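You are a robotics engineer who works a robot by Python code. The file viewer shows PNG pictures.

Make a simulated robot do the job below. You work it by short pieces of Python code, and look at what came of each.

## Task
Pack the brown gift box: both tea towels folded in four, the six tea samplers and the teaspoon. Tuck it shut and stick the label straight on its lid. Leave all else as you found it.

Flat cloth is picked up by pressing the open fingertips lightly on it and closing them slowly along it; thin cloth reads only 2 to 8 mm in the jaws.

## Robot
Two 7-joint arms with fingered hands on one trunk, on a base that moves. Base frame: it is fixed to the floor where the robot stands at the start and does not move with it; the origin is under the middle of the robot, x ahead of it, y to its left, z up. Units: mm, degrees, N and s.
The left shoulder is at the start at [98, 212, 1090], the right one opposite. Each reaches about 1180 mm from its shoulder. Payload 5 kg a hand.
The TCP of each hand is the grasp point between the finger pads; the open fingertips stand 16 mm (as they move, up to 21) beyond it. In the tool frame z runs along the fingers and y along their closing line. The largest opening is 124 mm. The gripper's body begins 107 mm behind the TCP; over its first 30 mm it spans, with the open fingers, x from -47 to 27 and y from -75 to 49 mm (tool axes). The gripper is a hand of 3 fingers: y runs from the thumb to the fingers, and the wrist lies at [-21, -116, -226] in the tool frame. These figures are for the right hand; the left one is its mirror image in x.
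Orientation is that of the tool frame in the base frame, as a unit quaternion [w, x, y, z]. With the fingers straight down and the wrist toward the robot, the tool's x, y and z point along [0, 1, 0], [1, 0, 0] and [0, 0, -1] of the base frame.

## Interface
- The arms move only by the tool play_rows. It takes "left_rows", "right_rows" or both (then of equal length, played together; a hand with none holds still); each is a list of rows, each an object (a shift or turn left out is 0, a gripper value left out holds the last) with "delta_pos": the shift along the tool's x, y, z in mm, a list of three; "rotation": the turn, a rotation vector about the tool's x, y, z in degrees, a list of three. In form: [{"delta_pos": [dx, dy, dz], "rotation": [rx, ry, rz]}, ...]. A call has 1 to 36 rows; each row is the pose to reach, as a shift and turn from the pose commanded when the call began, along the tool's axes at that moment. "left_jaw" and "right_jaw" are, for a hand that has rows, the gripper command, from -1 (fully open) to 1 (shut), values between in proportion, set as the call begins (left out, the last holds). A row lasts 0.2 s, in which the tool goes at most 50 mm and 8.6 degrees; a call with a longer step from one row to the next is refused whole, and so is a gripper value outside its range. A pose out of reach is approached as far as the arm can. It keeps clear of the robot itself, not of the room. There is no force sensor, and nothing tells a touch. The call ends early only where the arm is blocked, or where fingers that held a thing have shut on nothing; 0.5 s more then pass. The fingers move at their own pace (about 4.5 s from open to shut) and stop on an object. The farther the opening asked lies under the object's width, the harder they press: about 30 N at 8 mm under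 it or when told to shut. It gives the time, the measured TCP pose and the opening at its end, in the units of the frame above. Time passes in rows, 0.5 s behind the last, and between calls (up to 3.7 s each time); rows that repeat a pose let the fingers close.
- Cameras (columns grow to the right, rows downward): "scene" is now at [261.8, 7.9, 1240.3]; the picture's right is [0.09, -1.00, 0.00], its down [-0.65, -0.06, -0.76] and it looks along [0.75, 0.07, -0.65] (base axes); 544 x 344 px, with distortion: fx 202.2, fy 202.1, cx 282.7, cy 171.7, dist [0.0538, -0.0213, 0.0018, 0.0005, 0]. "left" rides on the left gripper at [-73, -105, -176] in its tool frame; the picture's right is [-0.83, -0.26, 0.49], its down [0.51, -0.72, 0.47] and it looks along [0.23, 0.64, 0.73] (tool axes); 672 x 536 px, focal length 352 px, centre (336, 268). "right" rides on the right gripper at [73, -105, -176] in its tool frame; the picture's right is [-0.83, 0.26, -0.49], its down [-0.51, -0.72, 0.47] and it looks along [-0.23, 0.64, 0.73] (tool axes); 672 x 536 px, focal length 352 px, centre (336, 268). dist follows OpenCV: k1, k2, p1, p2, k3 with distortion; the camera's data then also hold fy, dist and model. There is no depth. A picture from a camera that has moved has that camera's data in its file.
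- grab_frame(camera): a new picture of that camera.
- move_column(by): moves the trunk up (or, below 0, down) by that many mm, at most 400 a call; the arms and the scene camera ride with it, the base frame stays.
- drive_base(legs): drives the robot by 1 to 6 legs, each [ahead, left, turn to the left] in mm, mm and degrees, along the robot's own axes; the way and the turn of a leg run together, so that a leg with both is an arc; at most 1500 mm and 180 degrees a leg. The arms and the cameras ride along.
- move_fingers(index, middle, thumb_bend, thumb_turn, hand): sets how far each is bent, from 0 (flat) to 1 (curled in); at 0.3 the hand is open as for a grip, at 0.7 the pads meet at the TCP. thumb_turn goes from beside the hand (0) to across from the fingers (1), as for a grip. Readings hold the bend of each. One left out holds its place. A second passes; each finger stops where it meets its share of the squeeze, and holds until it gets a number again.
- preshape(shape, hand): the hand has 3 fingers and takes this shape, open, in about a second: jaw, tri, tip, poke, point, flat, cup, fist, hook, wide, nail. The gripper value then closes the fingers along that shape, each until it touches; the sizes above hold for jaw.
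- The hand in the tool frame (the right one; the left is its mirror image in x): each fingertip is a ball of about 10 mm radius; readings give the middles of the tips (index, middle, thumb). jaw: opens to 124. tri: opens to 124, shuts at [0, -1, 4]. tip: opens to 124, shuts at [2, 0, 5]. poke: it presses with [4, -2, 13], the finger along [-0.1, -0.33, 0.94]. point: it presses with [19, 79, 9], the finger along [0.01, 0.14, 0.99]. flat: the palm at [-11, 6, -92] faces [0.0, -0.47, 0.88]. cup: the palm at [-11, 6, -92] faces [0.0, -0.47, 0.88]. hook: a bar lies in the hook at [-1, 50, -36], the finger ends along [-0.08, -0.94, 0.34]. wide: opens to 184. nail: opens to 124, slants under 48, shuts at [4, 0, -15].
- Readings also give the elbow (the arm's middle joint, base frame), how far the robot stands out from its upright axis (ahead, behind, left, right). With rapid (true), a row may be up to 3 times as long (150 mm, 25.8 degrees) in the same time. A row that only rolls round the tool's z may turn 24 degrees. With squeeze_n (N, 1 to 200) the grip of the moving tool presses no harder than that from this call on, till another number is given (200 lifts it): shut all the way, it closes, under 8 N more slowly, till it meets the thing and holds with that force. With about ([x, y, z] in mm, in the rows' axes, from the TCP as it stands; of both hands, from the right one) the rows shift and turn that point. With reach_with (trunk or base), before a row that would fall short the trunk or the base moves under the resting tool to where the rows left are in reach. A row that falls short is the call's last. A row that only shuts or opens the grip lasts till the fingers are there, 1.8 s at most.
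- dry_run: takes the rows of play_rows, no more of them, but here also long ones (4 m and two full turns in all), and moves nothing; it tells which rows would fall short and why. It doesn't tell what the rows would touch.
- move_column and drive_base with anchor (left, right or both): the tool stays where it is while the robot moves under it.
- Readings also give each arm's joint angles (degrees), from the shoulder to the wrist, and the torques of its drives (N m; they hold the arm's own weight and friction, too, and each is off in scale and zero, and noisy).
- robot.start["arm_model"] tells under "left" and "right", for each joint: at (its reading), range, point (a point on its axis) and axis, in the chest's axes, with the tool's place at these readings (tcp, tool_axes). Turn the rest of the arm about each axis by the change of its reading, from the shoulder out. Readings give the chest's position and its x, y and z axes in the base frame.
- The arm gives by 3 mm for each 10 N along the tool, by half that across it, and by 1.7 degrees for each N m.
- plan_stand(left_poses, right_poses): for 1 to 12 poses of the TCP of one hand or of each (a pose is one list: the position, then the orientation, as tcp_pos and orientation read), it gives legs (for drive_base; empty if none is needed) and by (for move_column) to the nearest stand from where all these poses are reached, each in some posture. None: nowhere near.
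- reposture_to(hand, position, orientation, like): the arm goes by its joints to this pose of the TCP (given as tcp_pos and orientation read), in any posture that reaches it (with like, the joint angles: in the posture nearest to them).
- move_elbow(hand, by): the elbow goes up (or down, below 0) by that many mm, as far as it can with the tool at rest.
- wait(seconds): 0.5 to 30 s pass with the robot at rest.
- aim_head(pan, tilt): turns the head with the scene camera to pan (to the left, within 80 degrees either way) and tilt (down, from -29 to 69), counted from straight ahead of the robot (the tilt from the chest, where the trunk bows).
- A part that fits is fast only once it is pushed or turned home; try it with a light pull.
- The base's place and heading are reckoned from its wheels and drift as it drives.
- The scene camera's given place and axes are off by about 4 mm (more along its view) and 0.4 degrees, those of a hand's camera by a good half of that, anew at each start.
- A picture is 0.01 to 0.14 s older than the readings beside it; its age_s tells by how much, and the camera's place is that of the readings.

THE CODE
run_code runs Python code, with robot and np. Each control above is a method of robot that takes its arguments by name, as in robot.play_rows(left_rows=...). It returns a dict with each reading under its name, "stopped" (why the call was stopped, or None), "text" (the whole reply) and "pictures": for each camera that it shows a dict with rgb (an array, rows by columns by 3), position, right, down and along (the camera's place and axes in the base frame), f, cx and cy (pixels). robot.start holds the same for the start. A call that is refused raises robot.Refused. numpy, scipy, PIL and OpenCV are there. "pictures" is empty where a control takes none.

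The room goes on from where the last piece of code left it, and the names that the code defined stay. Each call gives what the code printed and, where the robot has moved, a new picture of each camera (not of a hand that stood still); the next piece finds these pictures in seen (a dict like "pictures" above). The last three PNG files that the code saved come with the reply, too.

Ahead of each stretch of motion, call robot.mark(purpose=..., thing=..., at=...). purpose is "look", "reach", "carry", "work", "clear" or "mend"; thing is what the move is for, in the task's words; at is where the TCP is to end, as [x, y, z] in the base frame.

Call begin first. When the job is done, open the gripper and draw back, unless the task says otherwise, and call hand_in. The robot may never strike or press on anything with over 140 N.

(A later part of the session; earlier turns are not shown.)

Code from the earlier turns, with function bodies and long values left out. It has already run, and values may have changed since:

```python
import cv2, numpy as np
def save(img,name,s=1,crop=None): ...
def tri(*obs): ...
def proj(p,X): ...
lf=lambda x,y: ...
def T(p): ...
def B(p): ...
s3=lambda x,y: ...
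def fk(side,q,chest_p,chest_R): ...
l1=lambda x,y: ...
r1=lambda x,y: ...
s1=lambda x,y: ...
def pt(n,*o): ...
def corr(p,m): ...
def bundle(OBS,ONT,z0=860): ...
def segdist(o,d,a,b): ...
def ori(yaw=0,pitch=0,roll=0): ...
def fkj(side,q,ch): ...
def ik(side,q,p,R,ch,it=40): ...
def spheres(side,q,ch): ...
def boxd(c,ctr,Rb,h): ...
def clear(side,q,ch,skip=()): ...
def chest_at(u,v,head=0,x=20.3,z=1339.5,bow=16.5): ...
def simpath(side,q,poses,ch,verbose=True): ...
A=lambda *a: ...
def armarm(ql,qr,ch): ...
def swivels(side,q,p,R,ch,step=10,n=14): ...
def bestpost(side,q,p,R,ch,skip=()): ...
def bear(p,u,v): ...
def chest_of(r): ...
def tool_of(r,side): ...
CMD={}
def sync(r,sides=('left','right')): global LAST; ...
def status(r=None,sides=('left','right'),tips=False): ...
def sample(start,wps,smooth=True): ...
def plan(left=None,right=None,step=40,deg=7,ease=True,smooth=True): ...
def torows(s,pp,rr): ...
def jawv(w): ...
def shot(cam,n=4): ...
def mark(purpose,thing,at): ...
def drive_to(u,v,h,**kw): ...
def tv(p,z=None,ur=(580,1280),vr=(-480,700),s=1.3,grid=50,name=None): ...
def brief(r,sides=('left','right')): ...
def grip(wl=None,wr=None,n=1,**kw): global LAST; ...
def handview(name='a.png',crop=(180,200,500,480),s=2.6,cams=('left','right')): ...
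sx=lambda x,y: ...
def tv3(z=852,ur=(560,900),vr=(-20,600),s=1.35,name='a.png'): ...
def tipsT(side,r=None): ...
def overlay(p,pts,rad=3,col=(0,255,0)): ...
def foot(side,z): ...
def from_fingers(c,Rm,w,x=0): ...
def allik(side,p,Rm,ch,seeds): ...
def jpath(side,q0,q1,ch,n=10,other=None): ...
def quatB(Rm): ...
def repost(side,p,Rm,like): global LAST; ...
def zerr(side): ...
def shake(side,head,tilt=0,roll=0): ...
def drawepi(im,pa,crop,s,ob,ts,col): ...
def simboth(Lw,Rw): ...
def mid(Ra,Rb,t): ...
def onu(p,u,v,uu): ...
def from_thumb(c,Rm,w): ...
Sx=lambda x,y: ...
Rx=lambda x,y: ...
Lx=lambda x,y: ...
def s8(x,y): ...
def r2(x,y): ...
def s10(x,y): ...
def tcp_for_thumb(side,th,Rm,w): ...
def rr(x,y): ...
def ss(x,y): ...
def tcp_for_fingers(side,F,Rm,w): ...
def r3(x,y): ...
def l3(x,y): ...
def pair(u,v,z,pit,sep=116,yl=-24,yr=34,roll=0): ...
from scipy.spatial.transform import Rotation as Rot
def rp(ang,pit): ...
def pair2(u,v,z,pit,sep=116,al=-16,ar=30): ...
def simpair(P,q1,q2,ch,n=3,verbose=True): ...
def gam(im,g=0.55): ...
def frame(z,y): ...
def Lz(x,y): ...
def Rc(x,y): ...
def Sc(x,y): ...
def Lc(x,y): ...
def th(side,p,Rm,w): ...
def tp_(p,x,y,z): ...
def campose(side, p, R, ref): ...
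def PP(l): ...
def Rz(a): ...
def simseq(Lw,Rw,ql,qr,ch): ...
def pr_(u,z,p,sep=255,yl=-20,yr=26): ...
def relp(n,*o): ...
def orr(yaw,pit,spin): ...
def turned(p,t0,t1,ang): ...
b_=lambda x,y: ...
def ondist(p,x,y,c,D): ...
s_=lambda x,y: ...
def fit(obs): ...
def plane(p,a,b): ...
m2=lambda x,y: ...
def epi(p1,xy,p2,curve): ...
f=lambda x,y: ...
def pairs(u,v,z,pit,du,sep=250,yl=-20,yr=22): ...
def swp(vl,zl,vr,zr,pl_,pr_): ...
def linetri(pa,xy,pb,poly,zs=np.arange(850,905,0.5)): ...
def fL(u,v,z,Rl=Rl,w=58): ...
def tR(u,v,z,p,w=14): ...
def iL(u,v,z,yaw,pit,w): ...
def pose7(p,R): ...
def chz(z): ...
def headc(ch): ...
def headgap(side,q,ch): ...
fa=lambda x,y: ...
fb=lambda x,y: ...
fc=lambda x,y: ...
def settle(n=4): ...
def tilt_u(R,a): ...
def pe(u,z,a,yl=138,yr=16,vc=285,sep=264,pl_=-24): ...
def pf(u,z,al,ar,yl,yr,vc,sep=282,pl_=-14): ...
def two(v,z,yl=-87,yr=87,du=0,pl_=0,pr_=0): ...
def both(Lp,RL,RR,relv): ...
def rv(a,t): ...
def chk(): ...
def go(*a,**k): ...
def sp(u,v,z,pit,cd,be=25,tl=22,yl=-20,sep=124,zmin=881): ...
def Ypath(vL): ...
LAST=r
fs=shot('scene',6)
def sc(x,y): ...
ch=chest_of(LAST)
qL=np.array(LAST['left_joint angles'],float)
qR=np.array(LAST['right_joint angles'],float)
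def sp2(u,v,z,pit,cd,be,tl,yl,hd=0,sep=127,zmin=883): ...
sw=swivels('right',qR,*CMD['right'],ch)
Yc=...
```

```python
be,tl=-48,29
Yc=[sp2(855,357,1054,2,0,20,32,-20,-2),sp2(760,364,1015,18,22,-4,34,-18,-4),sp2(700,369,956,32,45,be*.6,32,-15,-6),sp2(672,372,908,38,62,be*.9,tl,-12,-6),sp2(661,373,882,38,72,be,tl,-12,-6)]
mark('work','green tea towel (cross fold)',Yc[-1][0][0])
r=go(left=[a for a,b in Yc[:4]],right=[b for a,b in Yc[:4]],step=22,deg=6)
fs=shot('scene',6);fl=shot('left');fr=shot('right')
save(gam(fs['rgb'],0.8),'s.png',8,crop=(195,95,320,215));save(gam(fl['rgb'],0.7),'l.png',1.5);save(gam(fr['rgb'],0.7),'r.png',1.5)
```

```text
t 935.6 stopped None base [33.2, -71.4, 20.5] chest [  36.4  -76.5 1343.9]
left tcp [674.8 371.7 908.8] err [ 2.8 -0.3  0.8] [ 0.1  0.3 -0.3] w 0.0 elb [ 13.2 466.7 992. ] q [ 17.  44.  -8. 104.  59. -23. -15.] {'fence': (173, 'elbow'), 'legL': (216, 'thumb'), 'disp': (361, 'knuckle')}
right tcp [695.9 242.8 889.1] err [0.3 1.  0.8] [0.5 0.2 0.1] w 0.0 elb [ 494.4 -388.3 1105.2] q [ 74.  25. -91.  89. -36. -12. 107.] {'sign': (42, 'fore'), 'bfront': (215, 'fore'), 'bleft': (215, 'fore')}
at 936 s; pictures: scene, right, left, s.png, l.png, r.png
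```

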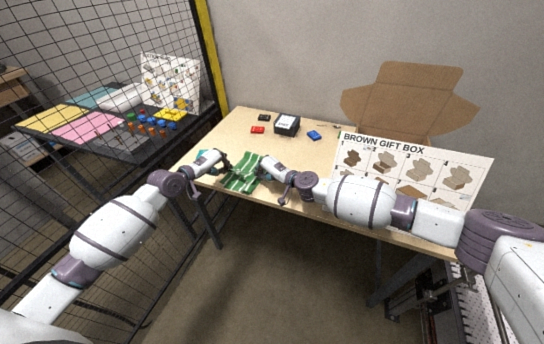

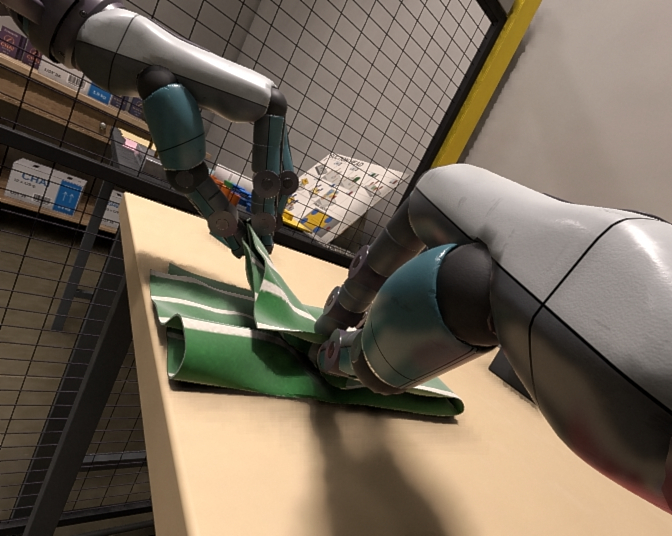

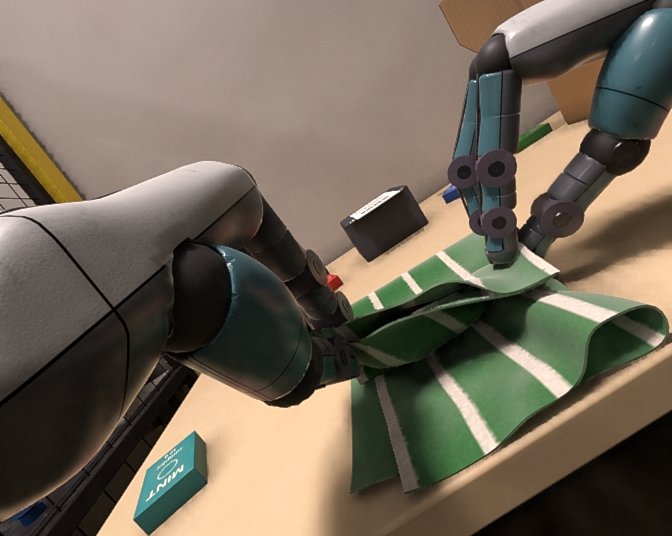

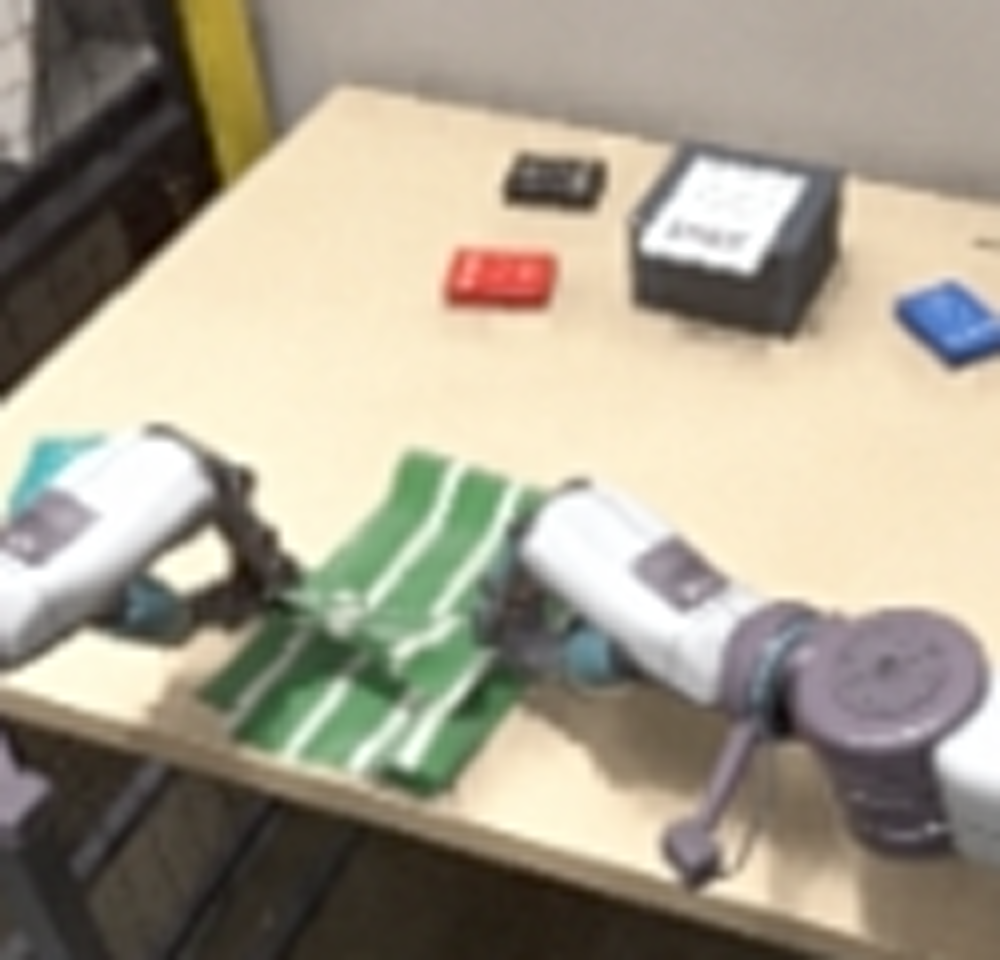

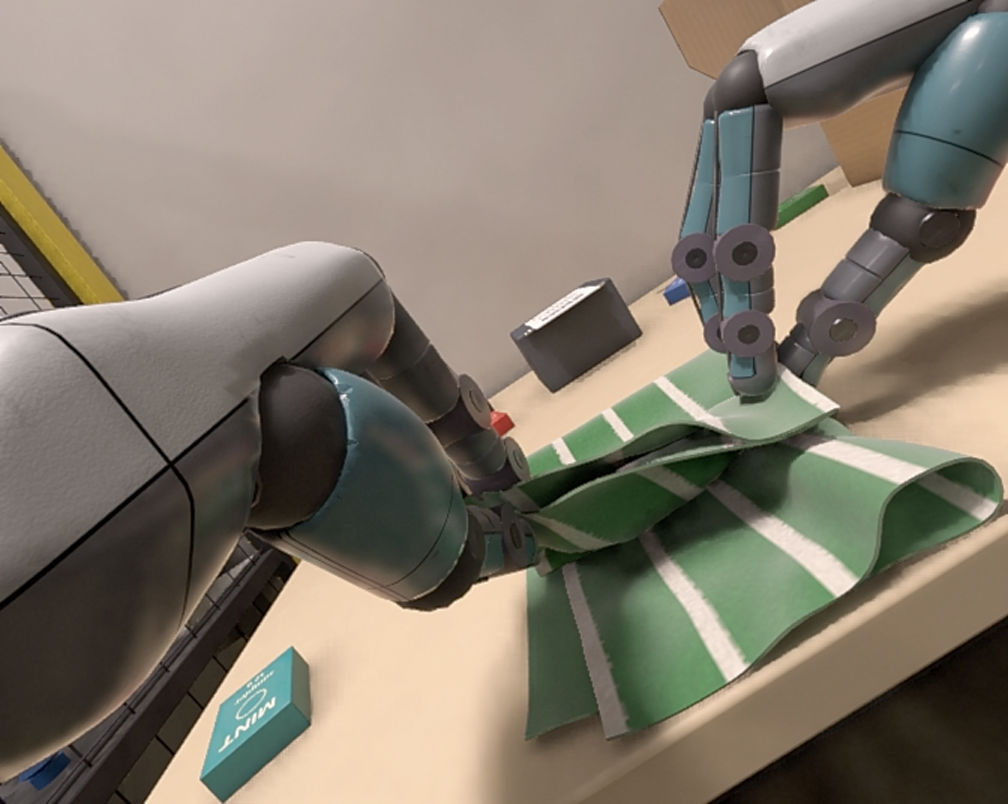

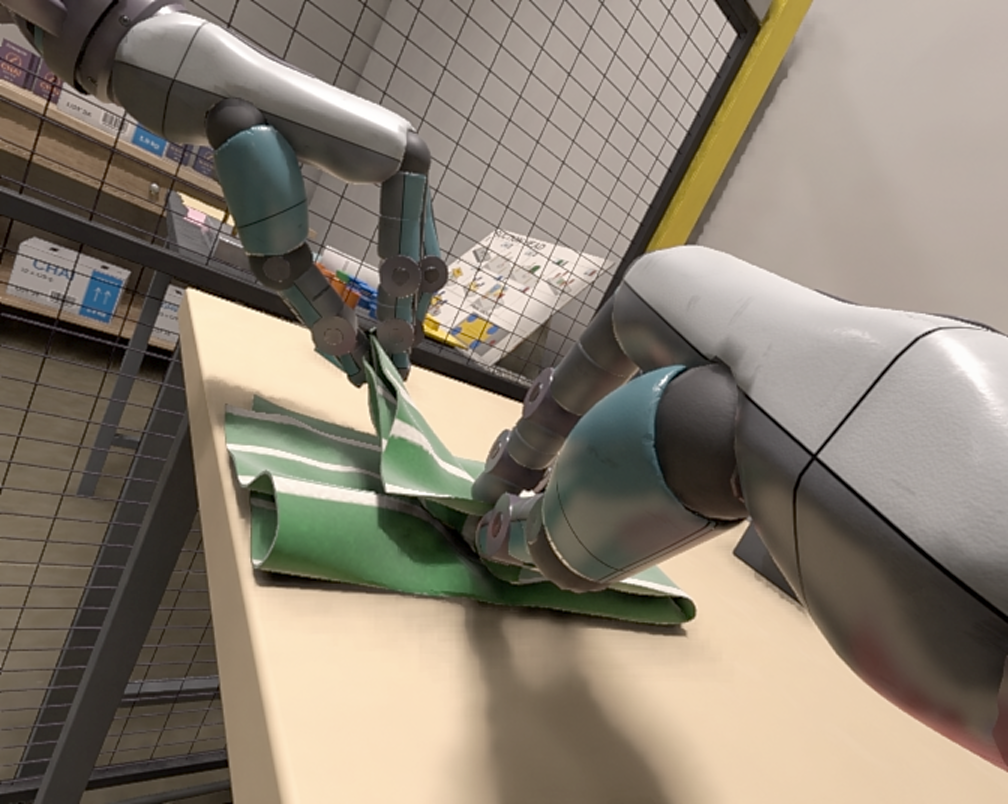

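```python
def h(x,y): return x/1.5,y/1.5
pt('green corner',(fl,*h(526,739)),(fr,*h(253,394)))
pt('white corner',(fl,*h(606,739)),(fr,*h(225,405)))
pt('lower s5 hem',(fl,*h(920,472)),(fr,*h(272,480)))
pt('lower s4 hem',(fl,*h(992,516)),(fr,*h(260,567)))
pt('top fold end',(fl,*h(838,408)),(fr,*h(384,491)))
print('far fold right',np.round(tp_(fr,*h(692,612),858)),'far left',np.round(tp_(fs,*sc(407,452),864)),'s1',np.round(tp_(fs,*sc(458,463),864)),'s2',np.round(tp_(fs,*sc(515,484),864)))
print('left edge',np.round(tp_(fs,*sc(383,505),858)))
print(tipsT('left'),tipsT('right'))
```

```text
green corner [628.  400.3 856.1] [1.5, 1.5]
white corner [610.8 374.5 855.8] [1.5, 1.5]
lower s5 hem [606.4 259.3 878. ] [0.8, 0.8]
lower s4 hem [608.5 245.9 852.7] [0.1, 0.1]
top fold end [642.9 251.1 885.5] [1.5, 1.5]
far fold right [834. 220. 858.] far left [842. 378. 864.] s1 [842. 344. 864.] s2 [836. 304. 864.]
left edge [798. 373. 858.]
[[678.7 361.3 906.5]
 [680.1 386.4 905.5]
 [667.8 374.2 898.3]] [[692.  252.1 889.5]
 [710.4 237.8 884.7]
 [694.1 238.2 879.5]]
at 936 s; pictures: none, as the robot has not moved
```

```python
eL=(A(648,371,882),ori(-12,38)); eR=(A(673,243,885),Yc[-1][1][1])
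qL=np.array(LAST['left_joint angles'],float); qR=np.array(LAST['right_joint angles'],float)
simpair([(eL,eR)],qL,qR,ch)
r=go(left=[eL],right=[eR],step=14)
fs=shot('scene',6);fl=shot('left');fr=shot('right')
save(gam(fl['rgb'],0.7),'l.png',2.5,crop=(272,200,672,536));save(gam(fr['rgb'],0.7),'r.png',2.5,crop=(100,170,500,460))
print(tipsT('left'),tipsT('right'))
```

```text
[660. 307. 884.] err 0 gap 112 L [ 13  45  -8 105  60 -19 -17] R [ 80  25 -99  94 -36 -20 101] {'table': (44, 'rthumb'), 'sign': (50, 'rfore')}
t 937.1 stopped None base [33.2, -71.4, 20.5] chest [  36.4  -76.5 1344. ]
left tcp [650.6 370.3 882.7] err [ 2.6 -0.7  0.7] [ 0.1  0.3 -0.3] w 0.0 elb [-10.5 469.6 996. ] q [ 13.  45.  -8. 105.  60. -19. -17.] {'fence': (171, 'elbow'), 'legL': (212, 'thumb'), 'disp': (381, 'knuckle')}
right tcp [673.1 244.1 886.4] err [0.1 1.1 1.4] [0.3 0.4 0.2] w 0.0 elb [ 511.7 -383.8 1136. ] q [ 80.  25. -99.  93. -36. -19. 102.] {'sign': (63, 'fore'), 'bfront': (232, 'fore'), 'bleft': (232, 'fore')}
[[654.5 359.9 880.4]
 [655.9 385.  879.4]
 [643.7 372.8 872.2]] [[669.  253.2 885.2]
 [688.3 239.3 884.9]
 [673.  238.6 877.1]]
at 937 s; pictures: scene, right, left, l.png, r.png
```

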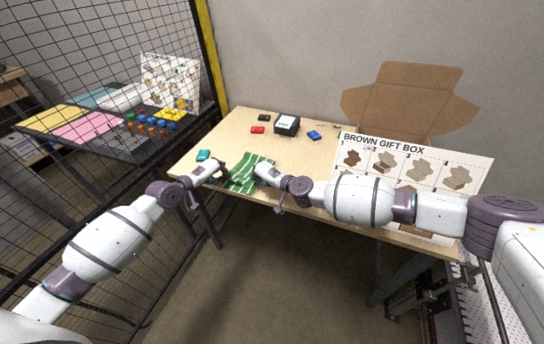

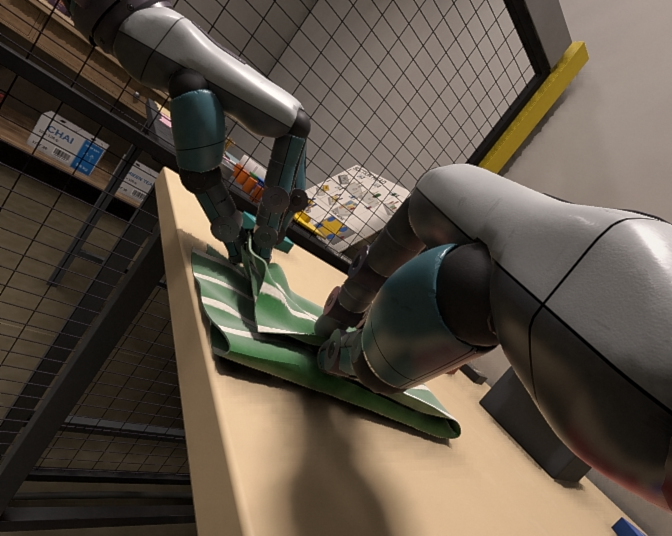

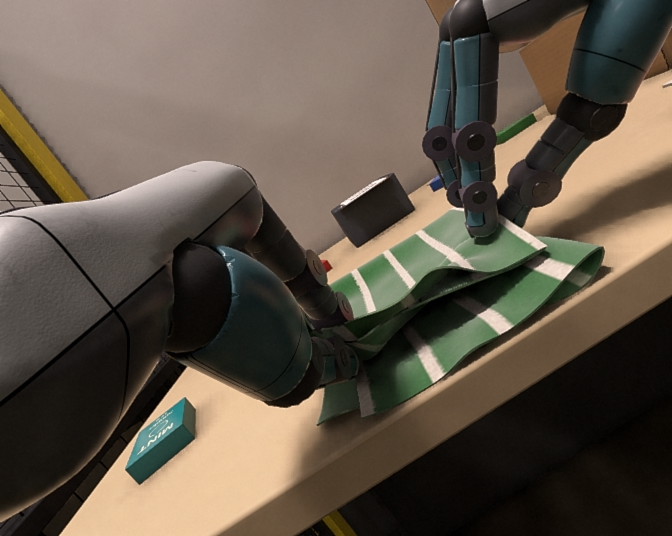

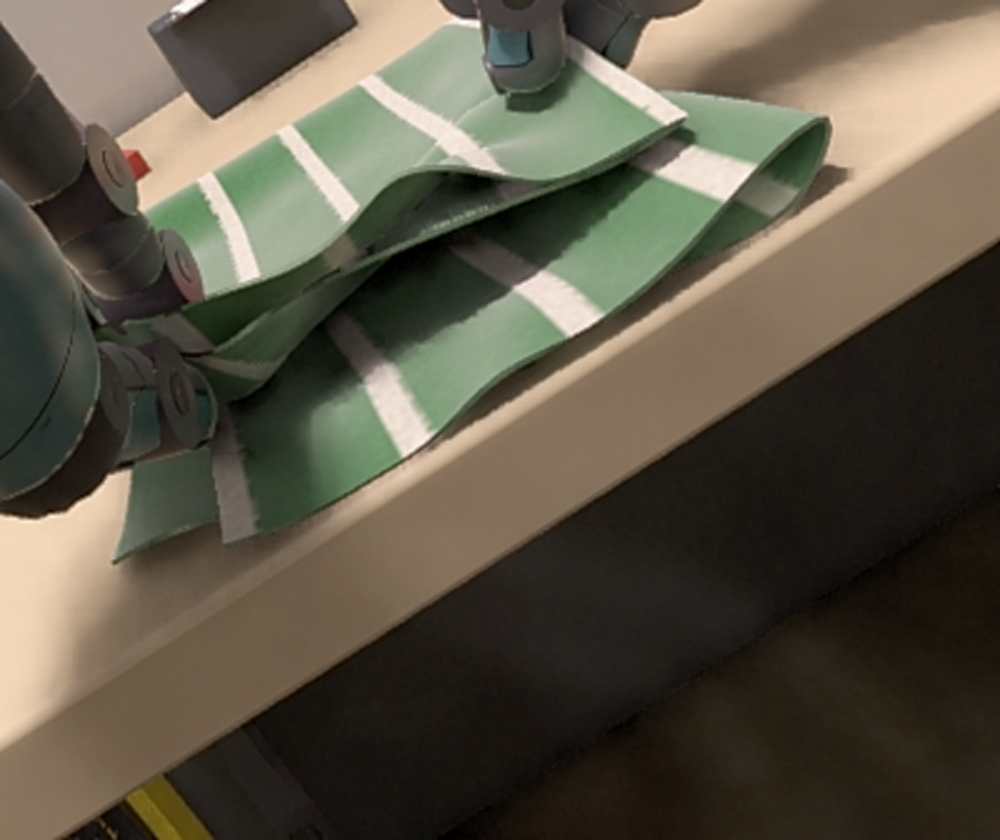

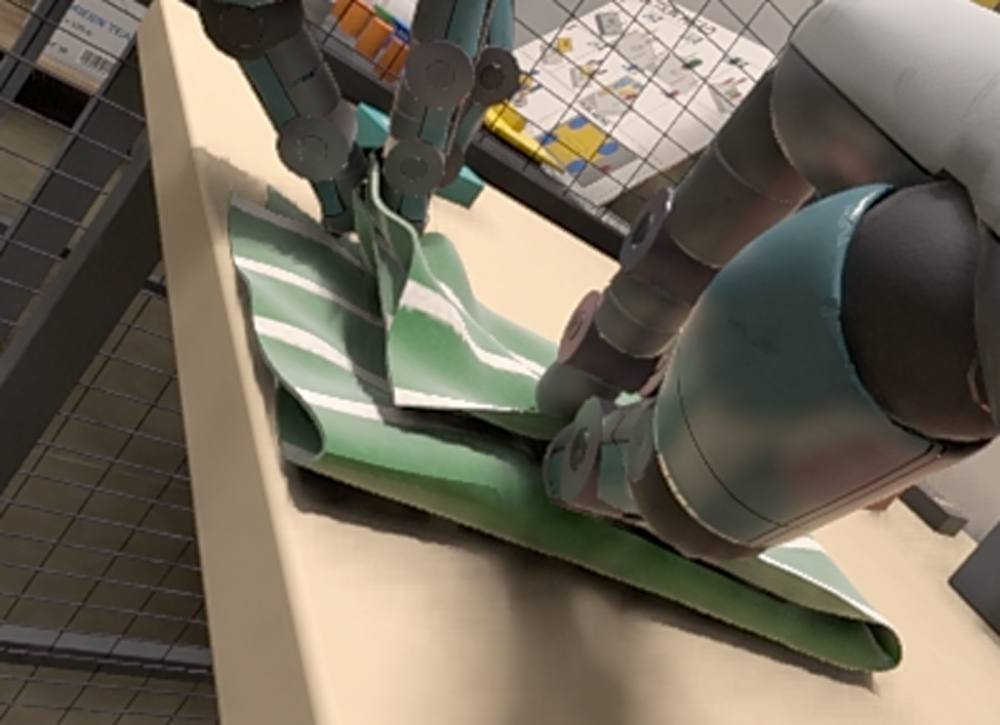

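```python
RLe=ori(-12,38); RRe=eR[1]
tL=A(641.5,373,872.5); tR=A(673,238,877.5)
mark('clear','green tea towel',A(590,380,930))
o1=[th('left',tL+A(0,0,0),RLe,w) for w in (10,20,28)]; o2=[th('right',tR,RRe,w) for w in (10,20,28)]
Lp=o1+[th('left',tL+A(-42,4,1),RLe,28),th('left',A(560,385,925),ori(-12,42),28)]
Rp_=o2+[th('right',tR+A(-2,-36,3),RRe,28),th('right',A(655,190,935),RRe,28)]
qL=np.array(LAST['left_joint angles'],float); qR=np.array(LAST['right_joint angles'],float)
simpair(list(zip(Lp,Rp_))[2:],qL,qR,ch)
```

```text
[669. 312. 894.] err 0 gap 99 L [ 15  44  -8 105  59 -20 -16] R [  82   24 -100   93  -34  -20  101] {'table': (48, 'rthumb'), 'sign': (63, 'rfore')}
[647. 296. 896.] err 0 gap 114 L [  8  46  -4 109  59 -18 -15] R [  81   28 -100   96  -36  -19  102] {'table': (57, 'rthumb'), 'sign': (65, 'rfore')}
[618. 294. 950.] err 0 gap 159 L [ -1  50   4 116  62 -14 -14] R [  89   31 -104  104  -28  -23  100] {}
at 937 s; pictures: none, as the robot has not moved
```

```python
tL=A(641,373.5,872.5); tR=A(673,237.5,877)
r=go(left=[th('left',tL,RLe,28)],right=[th('right',tR,RRe,28)],wl=28,wr=28,step=3.2,ease=False,quiet=True)
r=go(left=[th('left',tL+A(-42,4,2),RLe,28),th('left',A(560,385,925),ori(-12,42),28)],right=[th('right',tR+A(-2,-36,4),RRe,28),th('right',A(655,190,935),RRe,28)],step=16)
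fs=shot('scene',6);fl=shot('left');fr=shot('right')
save(gam(fs['rgb'],0.8),'s.png',9,crop=(200,130,300,210));save(gam(fl['rgb'],0.7),'l.png',1.5);save(gam(fr['rgb'],0.7),'r.png',1.5)
```

```text
t 941.9 stopped None base [33.2, -71.4, 20.5] chest [  36.4  -76.4 1343.5]
left tcp [578.4 381.5 946.5] err [ 2.7 -0.1  1.4] [-0.1  0.1 -0.1] w 27.8 elb [ -89.9  490.9 1034.9] q [ -1.  50.   4. 116.  63. -15. -14.] {'fence': (149, 'elbow'), 'legL': (260, 'thumb'), 'sign': (439, 'knuckle')}
right tcp [660.2 206.6 955.4] err [-0.6  0.8  1.1] [0.3 0.4 0.2] w 28.6 elb [ 526.6 -426.7 1202.1] q [  88.   30. -104.  104.  -28.  -23.  100.] {'sign': (101, 'fore'), 'bfront': (255, 'fore'), 'bleft': (257, 'fore')}
at 942 s; pictures: scene, right, left, s.png, l.png, r.png
```

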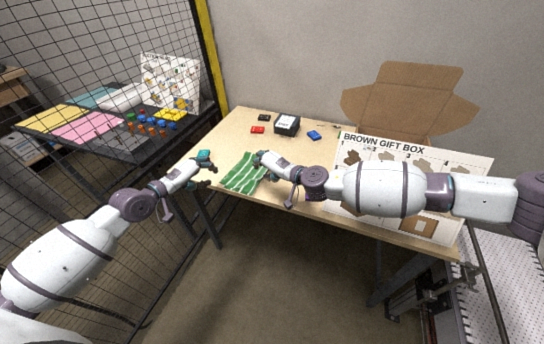

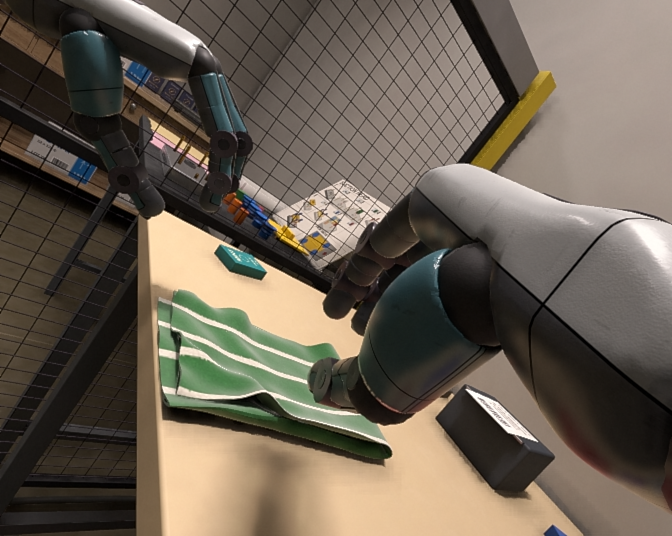

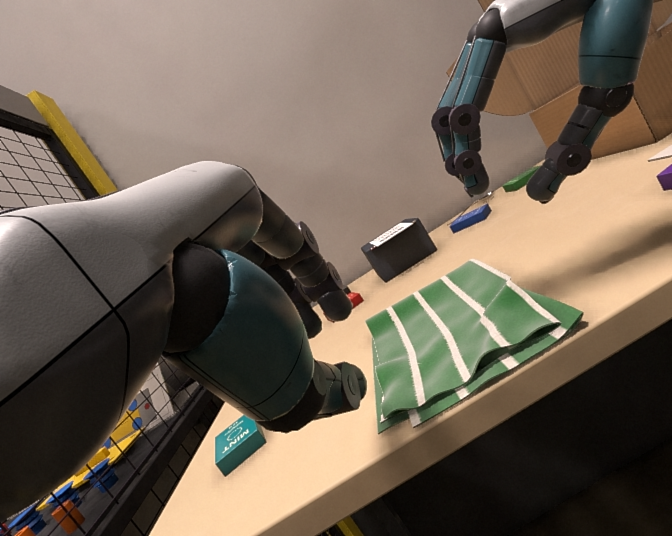

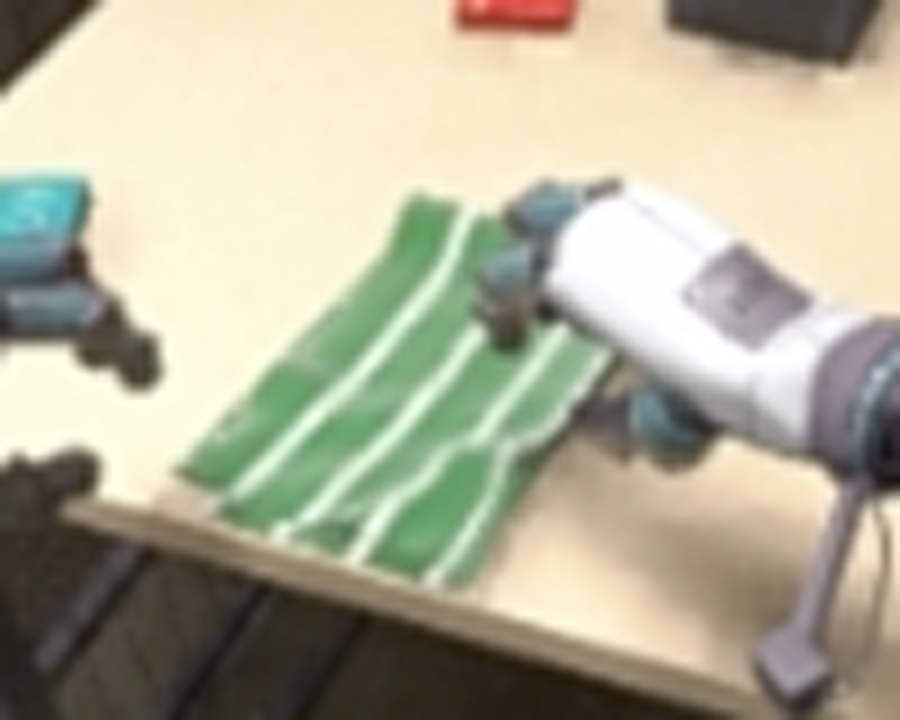

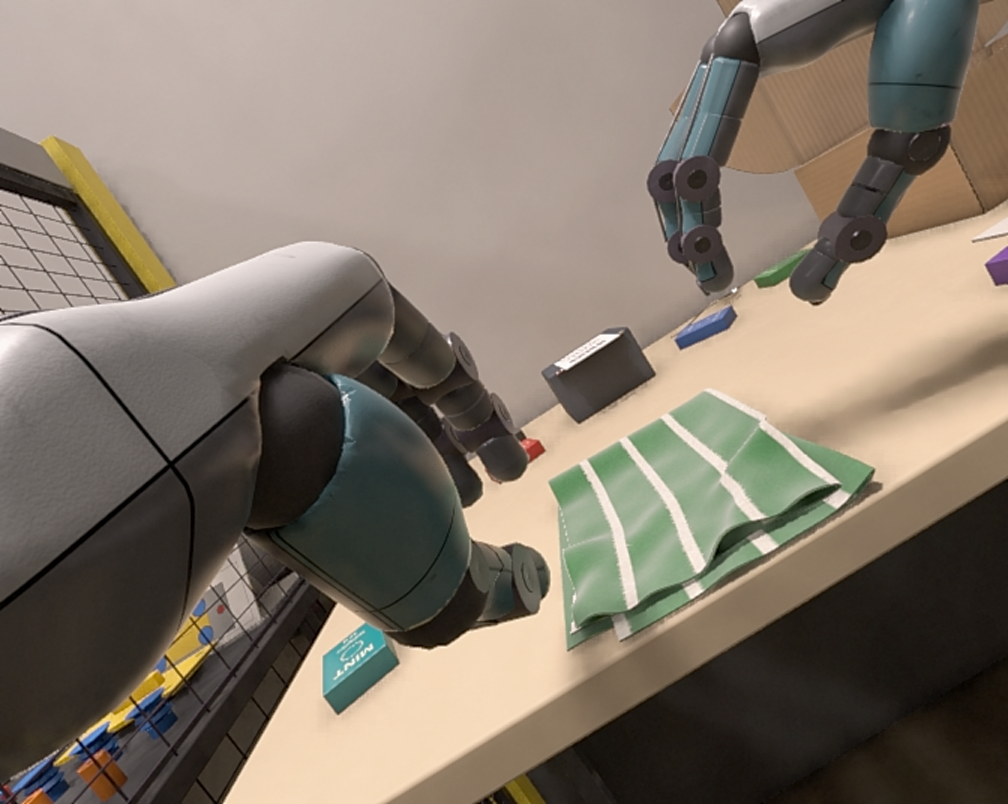

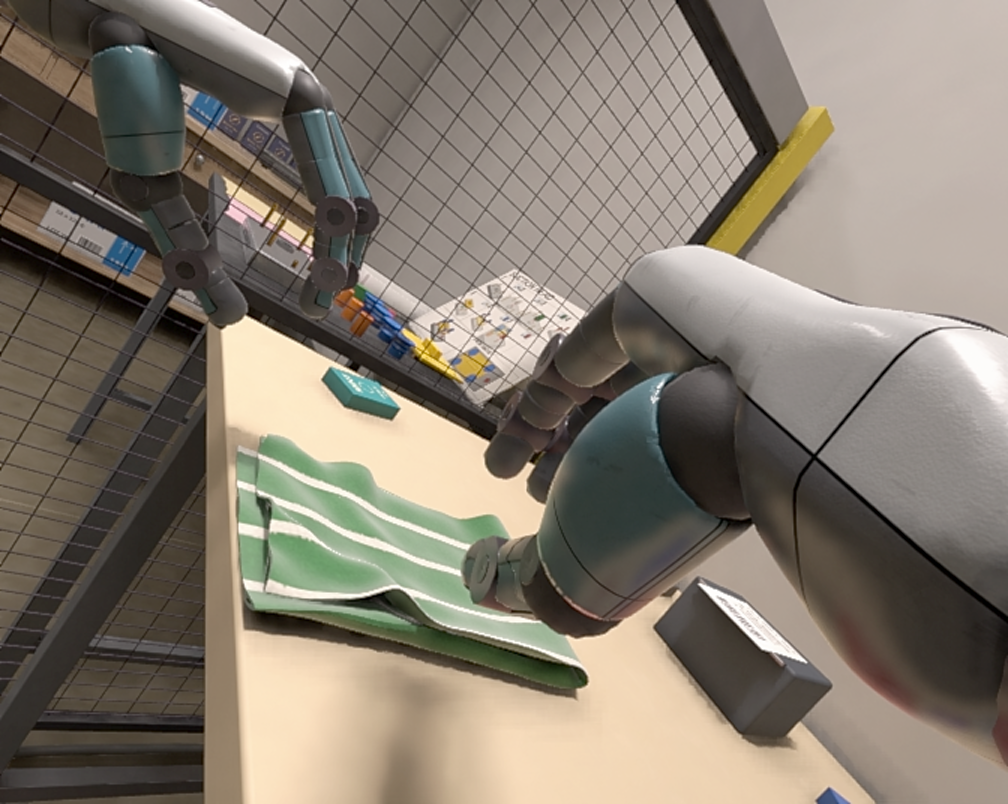

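```python
pt('top corner',(fl,*h(575,618)),(fr,*h(263,435)))
pt('white corner',(fl,*h(617,641)),(fr,*h(238,445)))
print('green corner',np.round(tp_(fl,*h(567,648),855)))
pt('top fold end',(fl,*h(838,486)),(fr,*h(266,592)))
pt('low fold end',(fl,*h(874,470)),(fr,*h(253,608)))
pt('far right',(fl,*h(709,389)),(fr,*h(586,676)))
pt('far left',(fl,*h(550,480)),(fr,*h(497,518)))
pt('top s3',(fl,*h(752,521)),(fr,*h(270,528)))
pt('low s6',(fl,*h(768,553)),(fr,*h(239,528)))
tv(fs,857,ur=(560,900),vr=(140,480),s=2.5,name='t.png');
save(gam(fl['rgb'],0.7),'l.png',4,crop=(350,245,600,445))
```

```text
top corner [624.  384.9 864. ] [4.0, 4.0]
white corner [609.3 372.9 854.6] [1.0, 1.0]
green corner [628. 398. 855.]
top fold end [612.5 245.  860. ] [0.6, 0.6]
low fold end [603.9 231.2 862.8] [0.4, 0.4]
far right [809.1 210.4 872.4] [0.9, 0.9]
far left [821.6 364.4 876. ] [1.1, 1.1]
top s3 [617.3 286.5 864. ] [1.8, 1.8]
low s6 [605.5 291.4 854.7] [0.5, 0.5]
at 942 s; pictures: t.png, l.png
```

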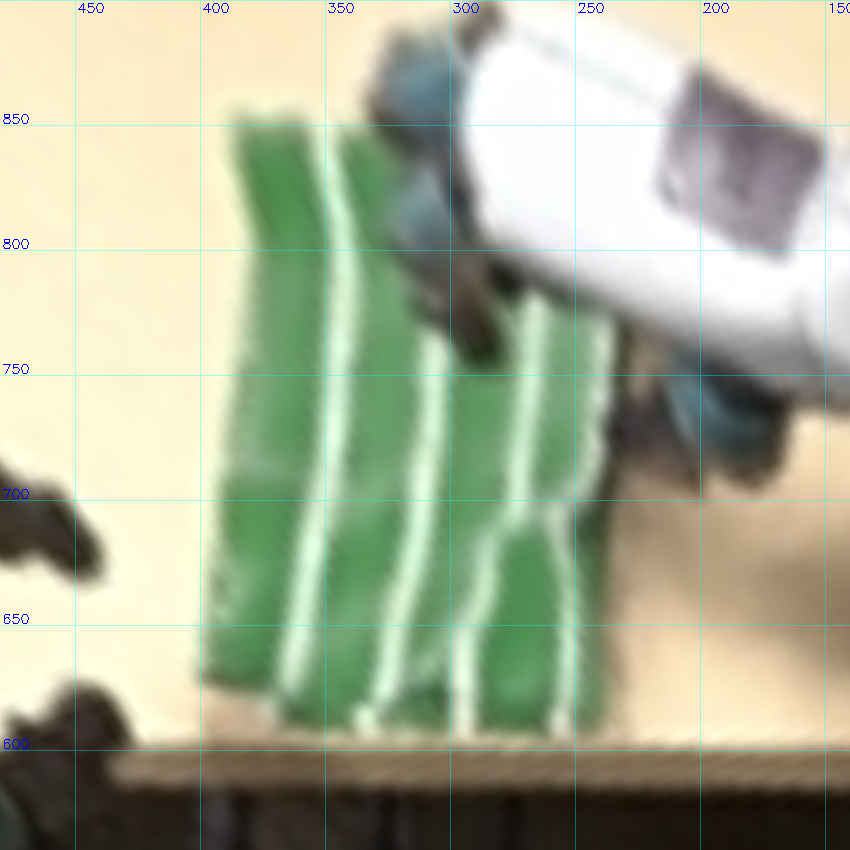

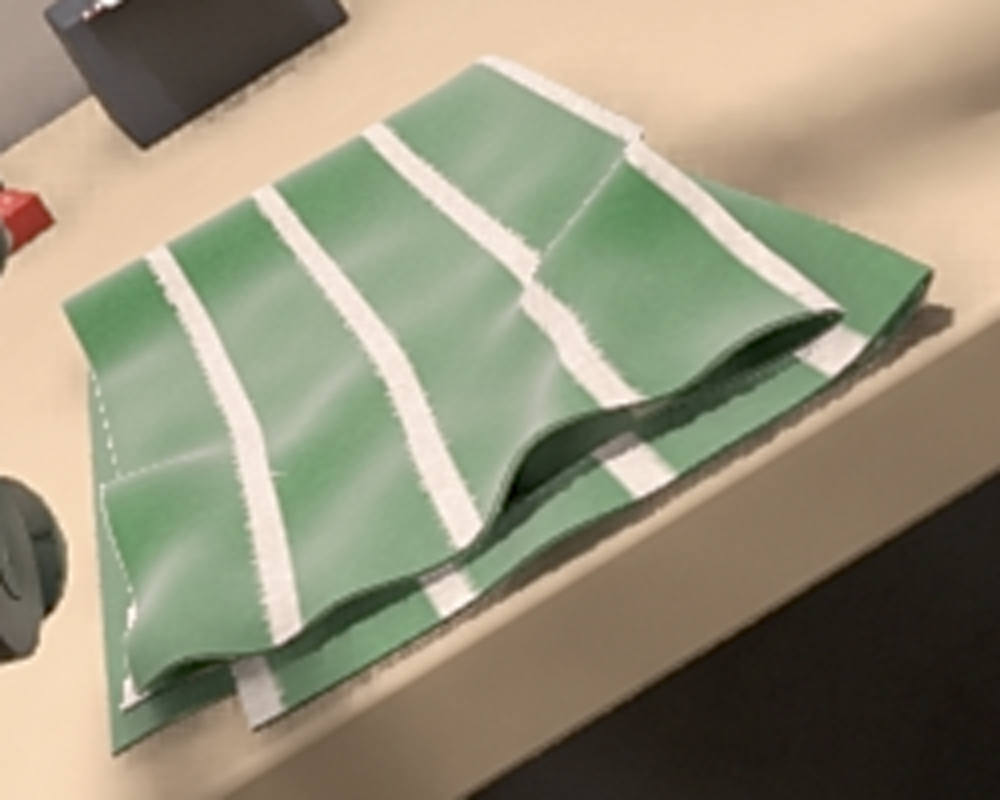

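```python
ch=chest_of(LAST)
qL=np.array(LAST['left_joint angles'],float); qR=np.array(LAST['right_joint angles'],float)
vS=312
for yw in (70,55):
    Rw=[(A(740,262,935),ori(yw,8)),(A(784,291,890),ori(yw,0)),(A(784,291,867),ori(yw,0)),(A(712,308,867),ori(yw+7,0))]
    Lw=[th('left',A(520,350,840),ori(-7,72),90),th('left',A(530,vS,750),ori(-3,97),122),th('left',A(540,vS,742),ori(-3,99),122),th('left',A(540,vS,742),ori(-3,99),122)]
    q1,q2=simpair(list(zip(Lw,Rw)),qL,qR,ch,n=4)
hook=[th('left',A(u,vS,z),ori(-3,p),w) for u,z,p,w in ((626,738,99,122),(623,762,98,102),(607,786,96,84),(585,804,94,66),(567,828,92,48),(566,846,90,36),(577,857,88,26),(583,862,88,0))]
for a in hook:
    q1,e=ik('left',q1,*a,ch,it=100); print(np.round(a[0]),round(e),np.round(q1),armarm(q1,q2,ch),clear('left',q1,ch))
```

```text
[637. 305. 915.] err 0 gap 180 L [ -3  52 -18 106  54  41 -13] R [ 121   -2 -143   77   18    3  105] {}
[651. 302. 856.] err 0 gap 251 L [  7  35 -28  81  36  76  -6] R [ 113   -9 -144   56  -16   18  140] {}
[654. 302. 840.] err 0 gap 287 L [ 10  34 -29  76  35  79  -5] R [ 110  -10 -144   54  -17   18  139] {}
[618. 310. 840.] err 0 gap 242 L [ 10  34 -29  76  35  79  -5] R [ 114  -10 -143   65  -18   14  137] {}
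[637. 305. 915.] err 0 gap 180 L [ -3  52 -18 106  54  41 -13] R [ 122   -2 -142   82   36  -12   98] {}
[651. 302. 856.] err 0 gap 222 L [  7  35 -28  81  36  76  -6] R [ 112   -6 -136   62  106  -18   23] {}
[654. 302. 840.] err 0 gap 268 L [ 10  34 -29  76  35  79  -5] R [ 110   -7 -137   60  105  -17   23] {}
[618. 310. 840.] err 0 gap 226 L [ 10  34 -29  76  35  79  -5] R [ 115  -10 -143   70  100  -10   32] {}
[611. 313. 809.] 0 [ 20.  29. -31.  67.  34.  77.  -2.] (163, 'knuckle', 'thumb') {'table': (50, 'knuckle'), 'legL': (264, 'palm'), 'fence': (280, 'elbow')}
[610. 313. 823.] 0 [ 18.  31. -30.  71.  35.  74.  -3.] (153, 'knuckle', 'thumb') {'table': (50, 'knuckle'), 'legL': (265, 'knuckle'), 'fence': (271, 'elbow')}
[597. 313. 839.] 0 [ 15.  33. -29.  77.  36.  70.  -5.] (154, 'knuckle', 'thumb') {'table': (63, 'knuckle'), 'fence': (256, 'elbow'), 'legL': (271, 'knuckle')}
[578. 312. 848.] 0 [ 12.  35. -28.  83.  38.  67.  -7.] (164, 'knuckle', 'cam') {'table': (83, 'knuckle'), 'fence': (244, 'elbow'), 'legL': (280, 'knuckle')}
[562. 312. 863.] 0 [  8.  38. -26.  88.  40.  64.  -9.] (157, 'knuckle', 'cam') {'table': (102, 'knuckle'), 'fence': (232, 'elbow'), 'legL': (290, 'knuckle')}
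[562. 312. 875.] 0 [  7.  39. -25.  92.  42.  60. -11.] (145, 'knuckle', 'cam') {'table': (105, 'knuckle'), 'fence': (224, 'elbow'), 'legL': (292, 'palm')}
[574. 312. 881.] 0 [  7.  39. -25.  93.  43.  57. -12.] (131, 'knuckle', 'cam') {'table': (95, 'thumb'), 'fence': (221, 'elbow'), 'legL': (287, 'palm')}
[579. 312. 873.] 0 [  8.  39. -25.  92.  42.  57. -11.] (134, 'knuckle', 'cam') {'table': (89, 'knuckle'), 'fence': (224, 'elbow'), 'legL': (283, 'palm')}
at 942 s; pictures: none, as the robot has not moved
```

```python
yw=70
mark('reach','green tea towel (slide it to the table edge)',A(784,291,867))
Rw=[(A(740,262,935),ori(yw,8)),(A(784,291,890),ori(yw,0)),(A(784,291,878),ori(yw,0))]
Lw=[th('left',A(520,350,840),ori(-7,72),90),th('left',A(535,vS,748),ori(-3,97),122),th('left',A(540,vS,742),ori(-3,99),122)]
r=go(left=Lw,right=Rw,wl=122,wr=50,step=28,quiet=True)
r=go(right=[(A(784,291,866.5),ori(yw,0))],step=6,ease=False)
status(r,['left'])
fl=shot('left');fr=shot('right')
save(gam(fl['rgb'],0.7),'l.png',1.5);save(gam(fr['rgb'],0.7),'r.png',1.5);print(tipsT('right'))
```

```text
t 945.9 stopped None base [33.2, -71.4, 20.5] chest [  36.   -76.8 1344.1]
right tcp [783.7 291.4 868.8] err [-0.3  0.4  2.3] [0.3 0.  0.2] w 49.0 elb [ 536.7 -110.3 1344.9] q [ 110.   -9. -143.   54.  -18.   18.  140.] {'sign': (94, 'fore'), 'disp': (195, 'knuckle'), 'bfront': (251, 'fore')}
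t 945.9 stopped None base [33.2, -71.4, 20.5] chest [  36.   -76.8 1344.1]
left tcp [527.  313.5 813.2] err [2.4 0.7 0.4] [ 0.2  0.3 -0.1] w 122.2 elb [-31.2 378.9 929. ] q [ 10.  33. -28.  76.  34.  78.  -4.] {'fence': (261, 'elbow'), 'legL': (302, 'knuckle'), 'sign': (387, 'knuckle')}
[[788.3 327.4 864. ]
 [810.8 319.5 863.5]
 [771.4 258.8 865.8]]
at 946 s; pictures: scene, right, left, l.png, r.png
```

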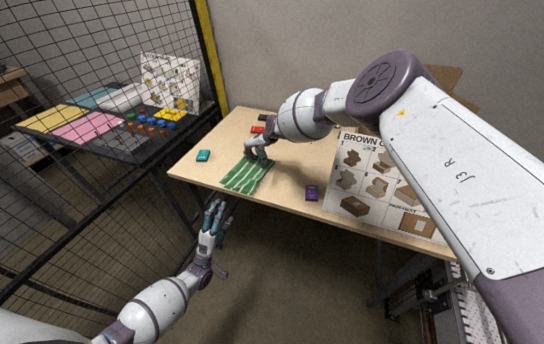

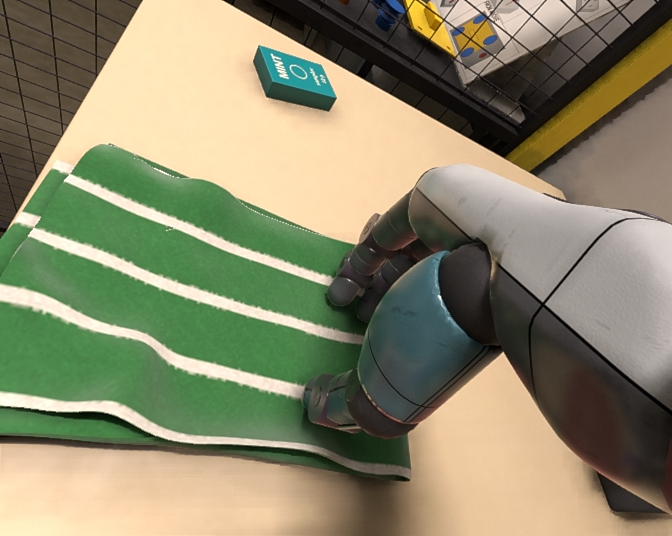

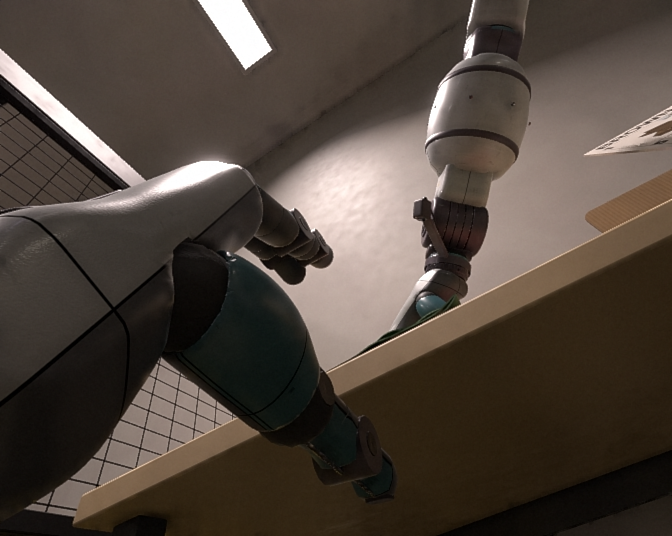

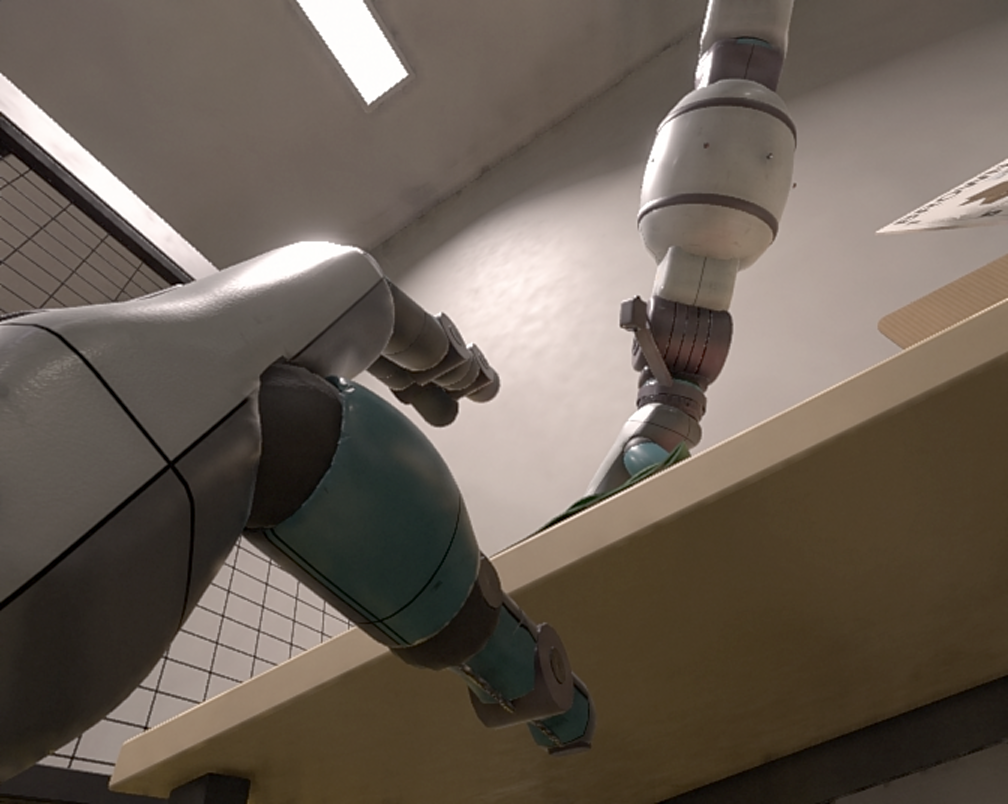

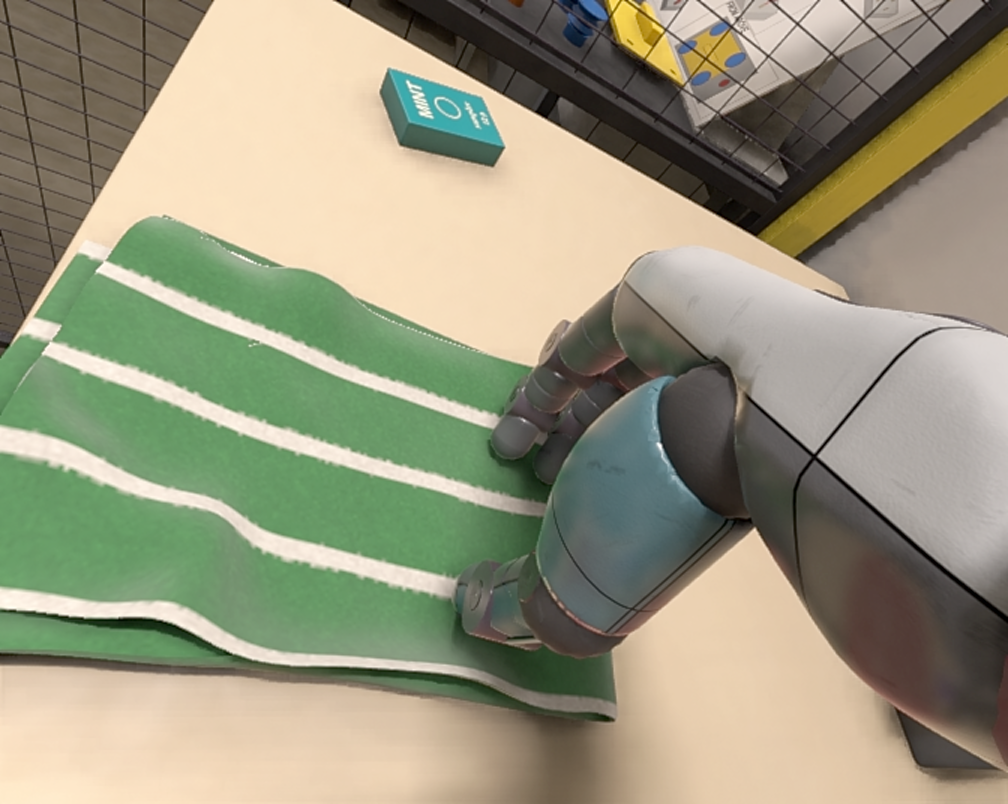

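```python
mark('work','green tea towel (slide it to the table edge)',A(712,306,866.5))
r=go(right=[(A(712,306,866.5),ori(yw+7,0))],step=9,deg=2)
fs=shot('scene',6);fl=shot('left');fr=shot('right')
save(gam(fs['rgb'],0.8),'s.png',8,crop=(190,130,300,225));save(gam(fl['rgb'],0.6),'l.png',1.5);save(gam(fr['rgb'],0.7),'r.png',1.5);print(tipsT('right'))
```

```text
t 948.2 stopped None base [33.2, -71.5, 20.5] chest [  36.5  -76.8 1343.7]
right tcp [711.2 306.8 868.3] err [-0.8  0.8  1.8] [-0.1  0.1  0. ] w 50.6 elb [ 544.8 -131.4 1353.2] q [ 111.   -6. -136.   65.  -41.   16.  154.] {'sign': (116, 'fore'), 'legL': (268, 'knuckle'), 'disp': (272, 'knuckle')}
[[711.5 343.  863.2]
 [733.8 337.9 863. ]
 [703.2 271.5 863.8]]
at 949 s; pictures: scene, right, s.png, l.png, r.png
```

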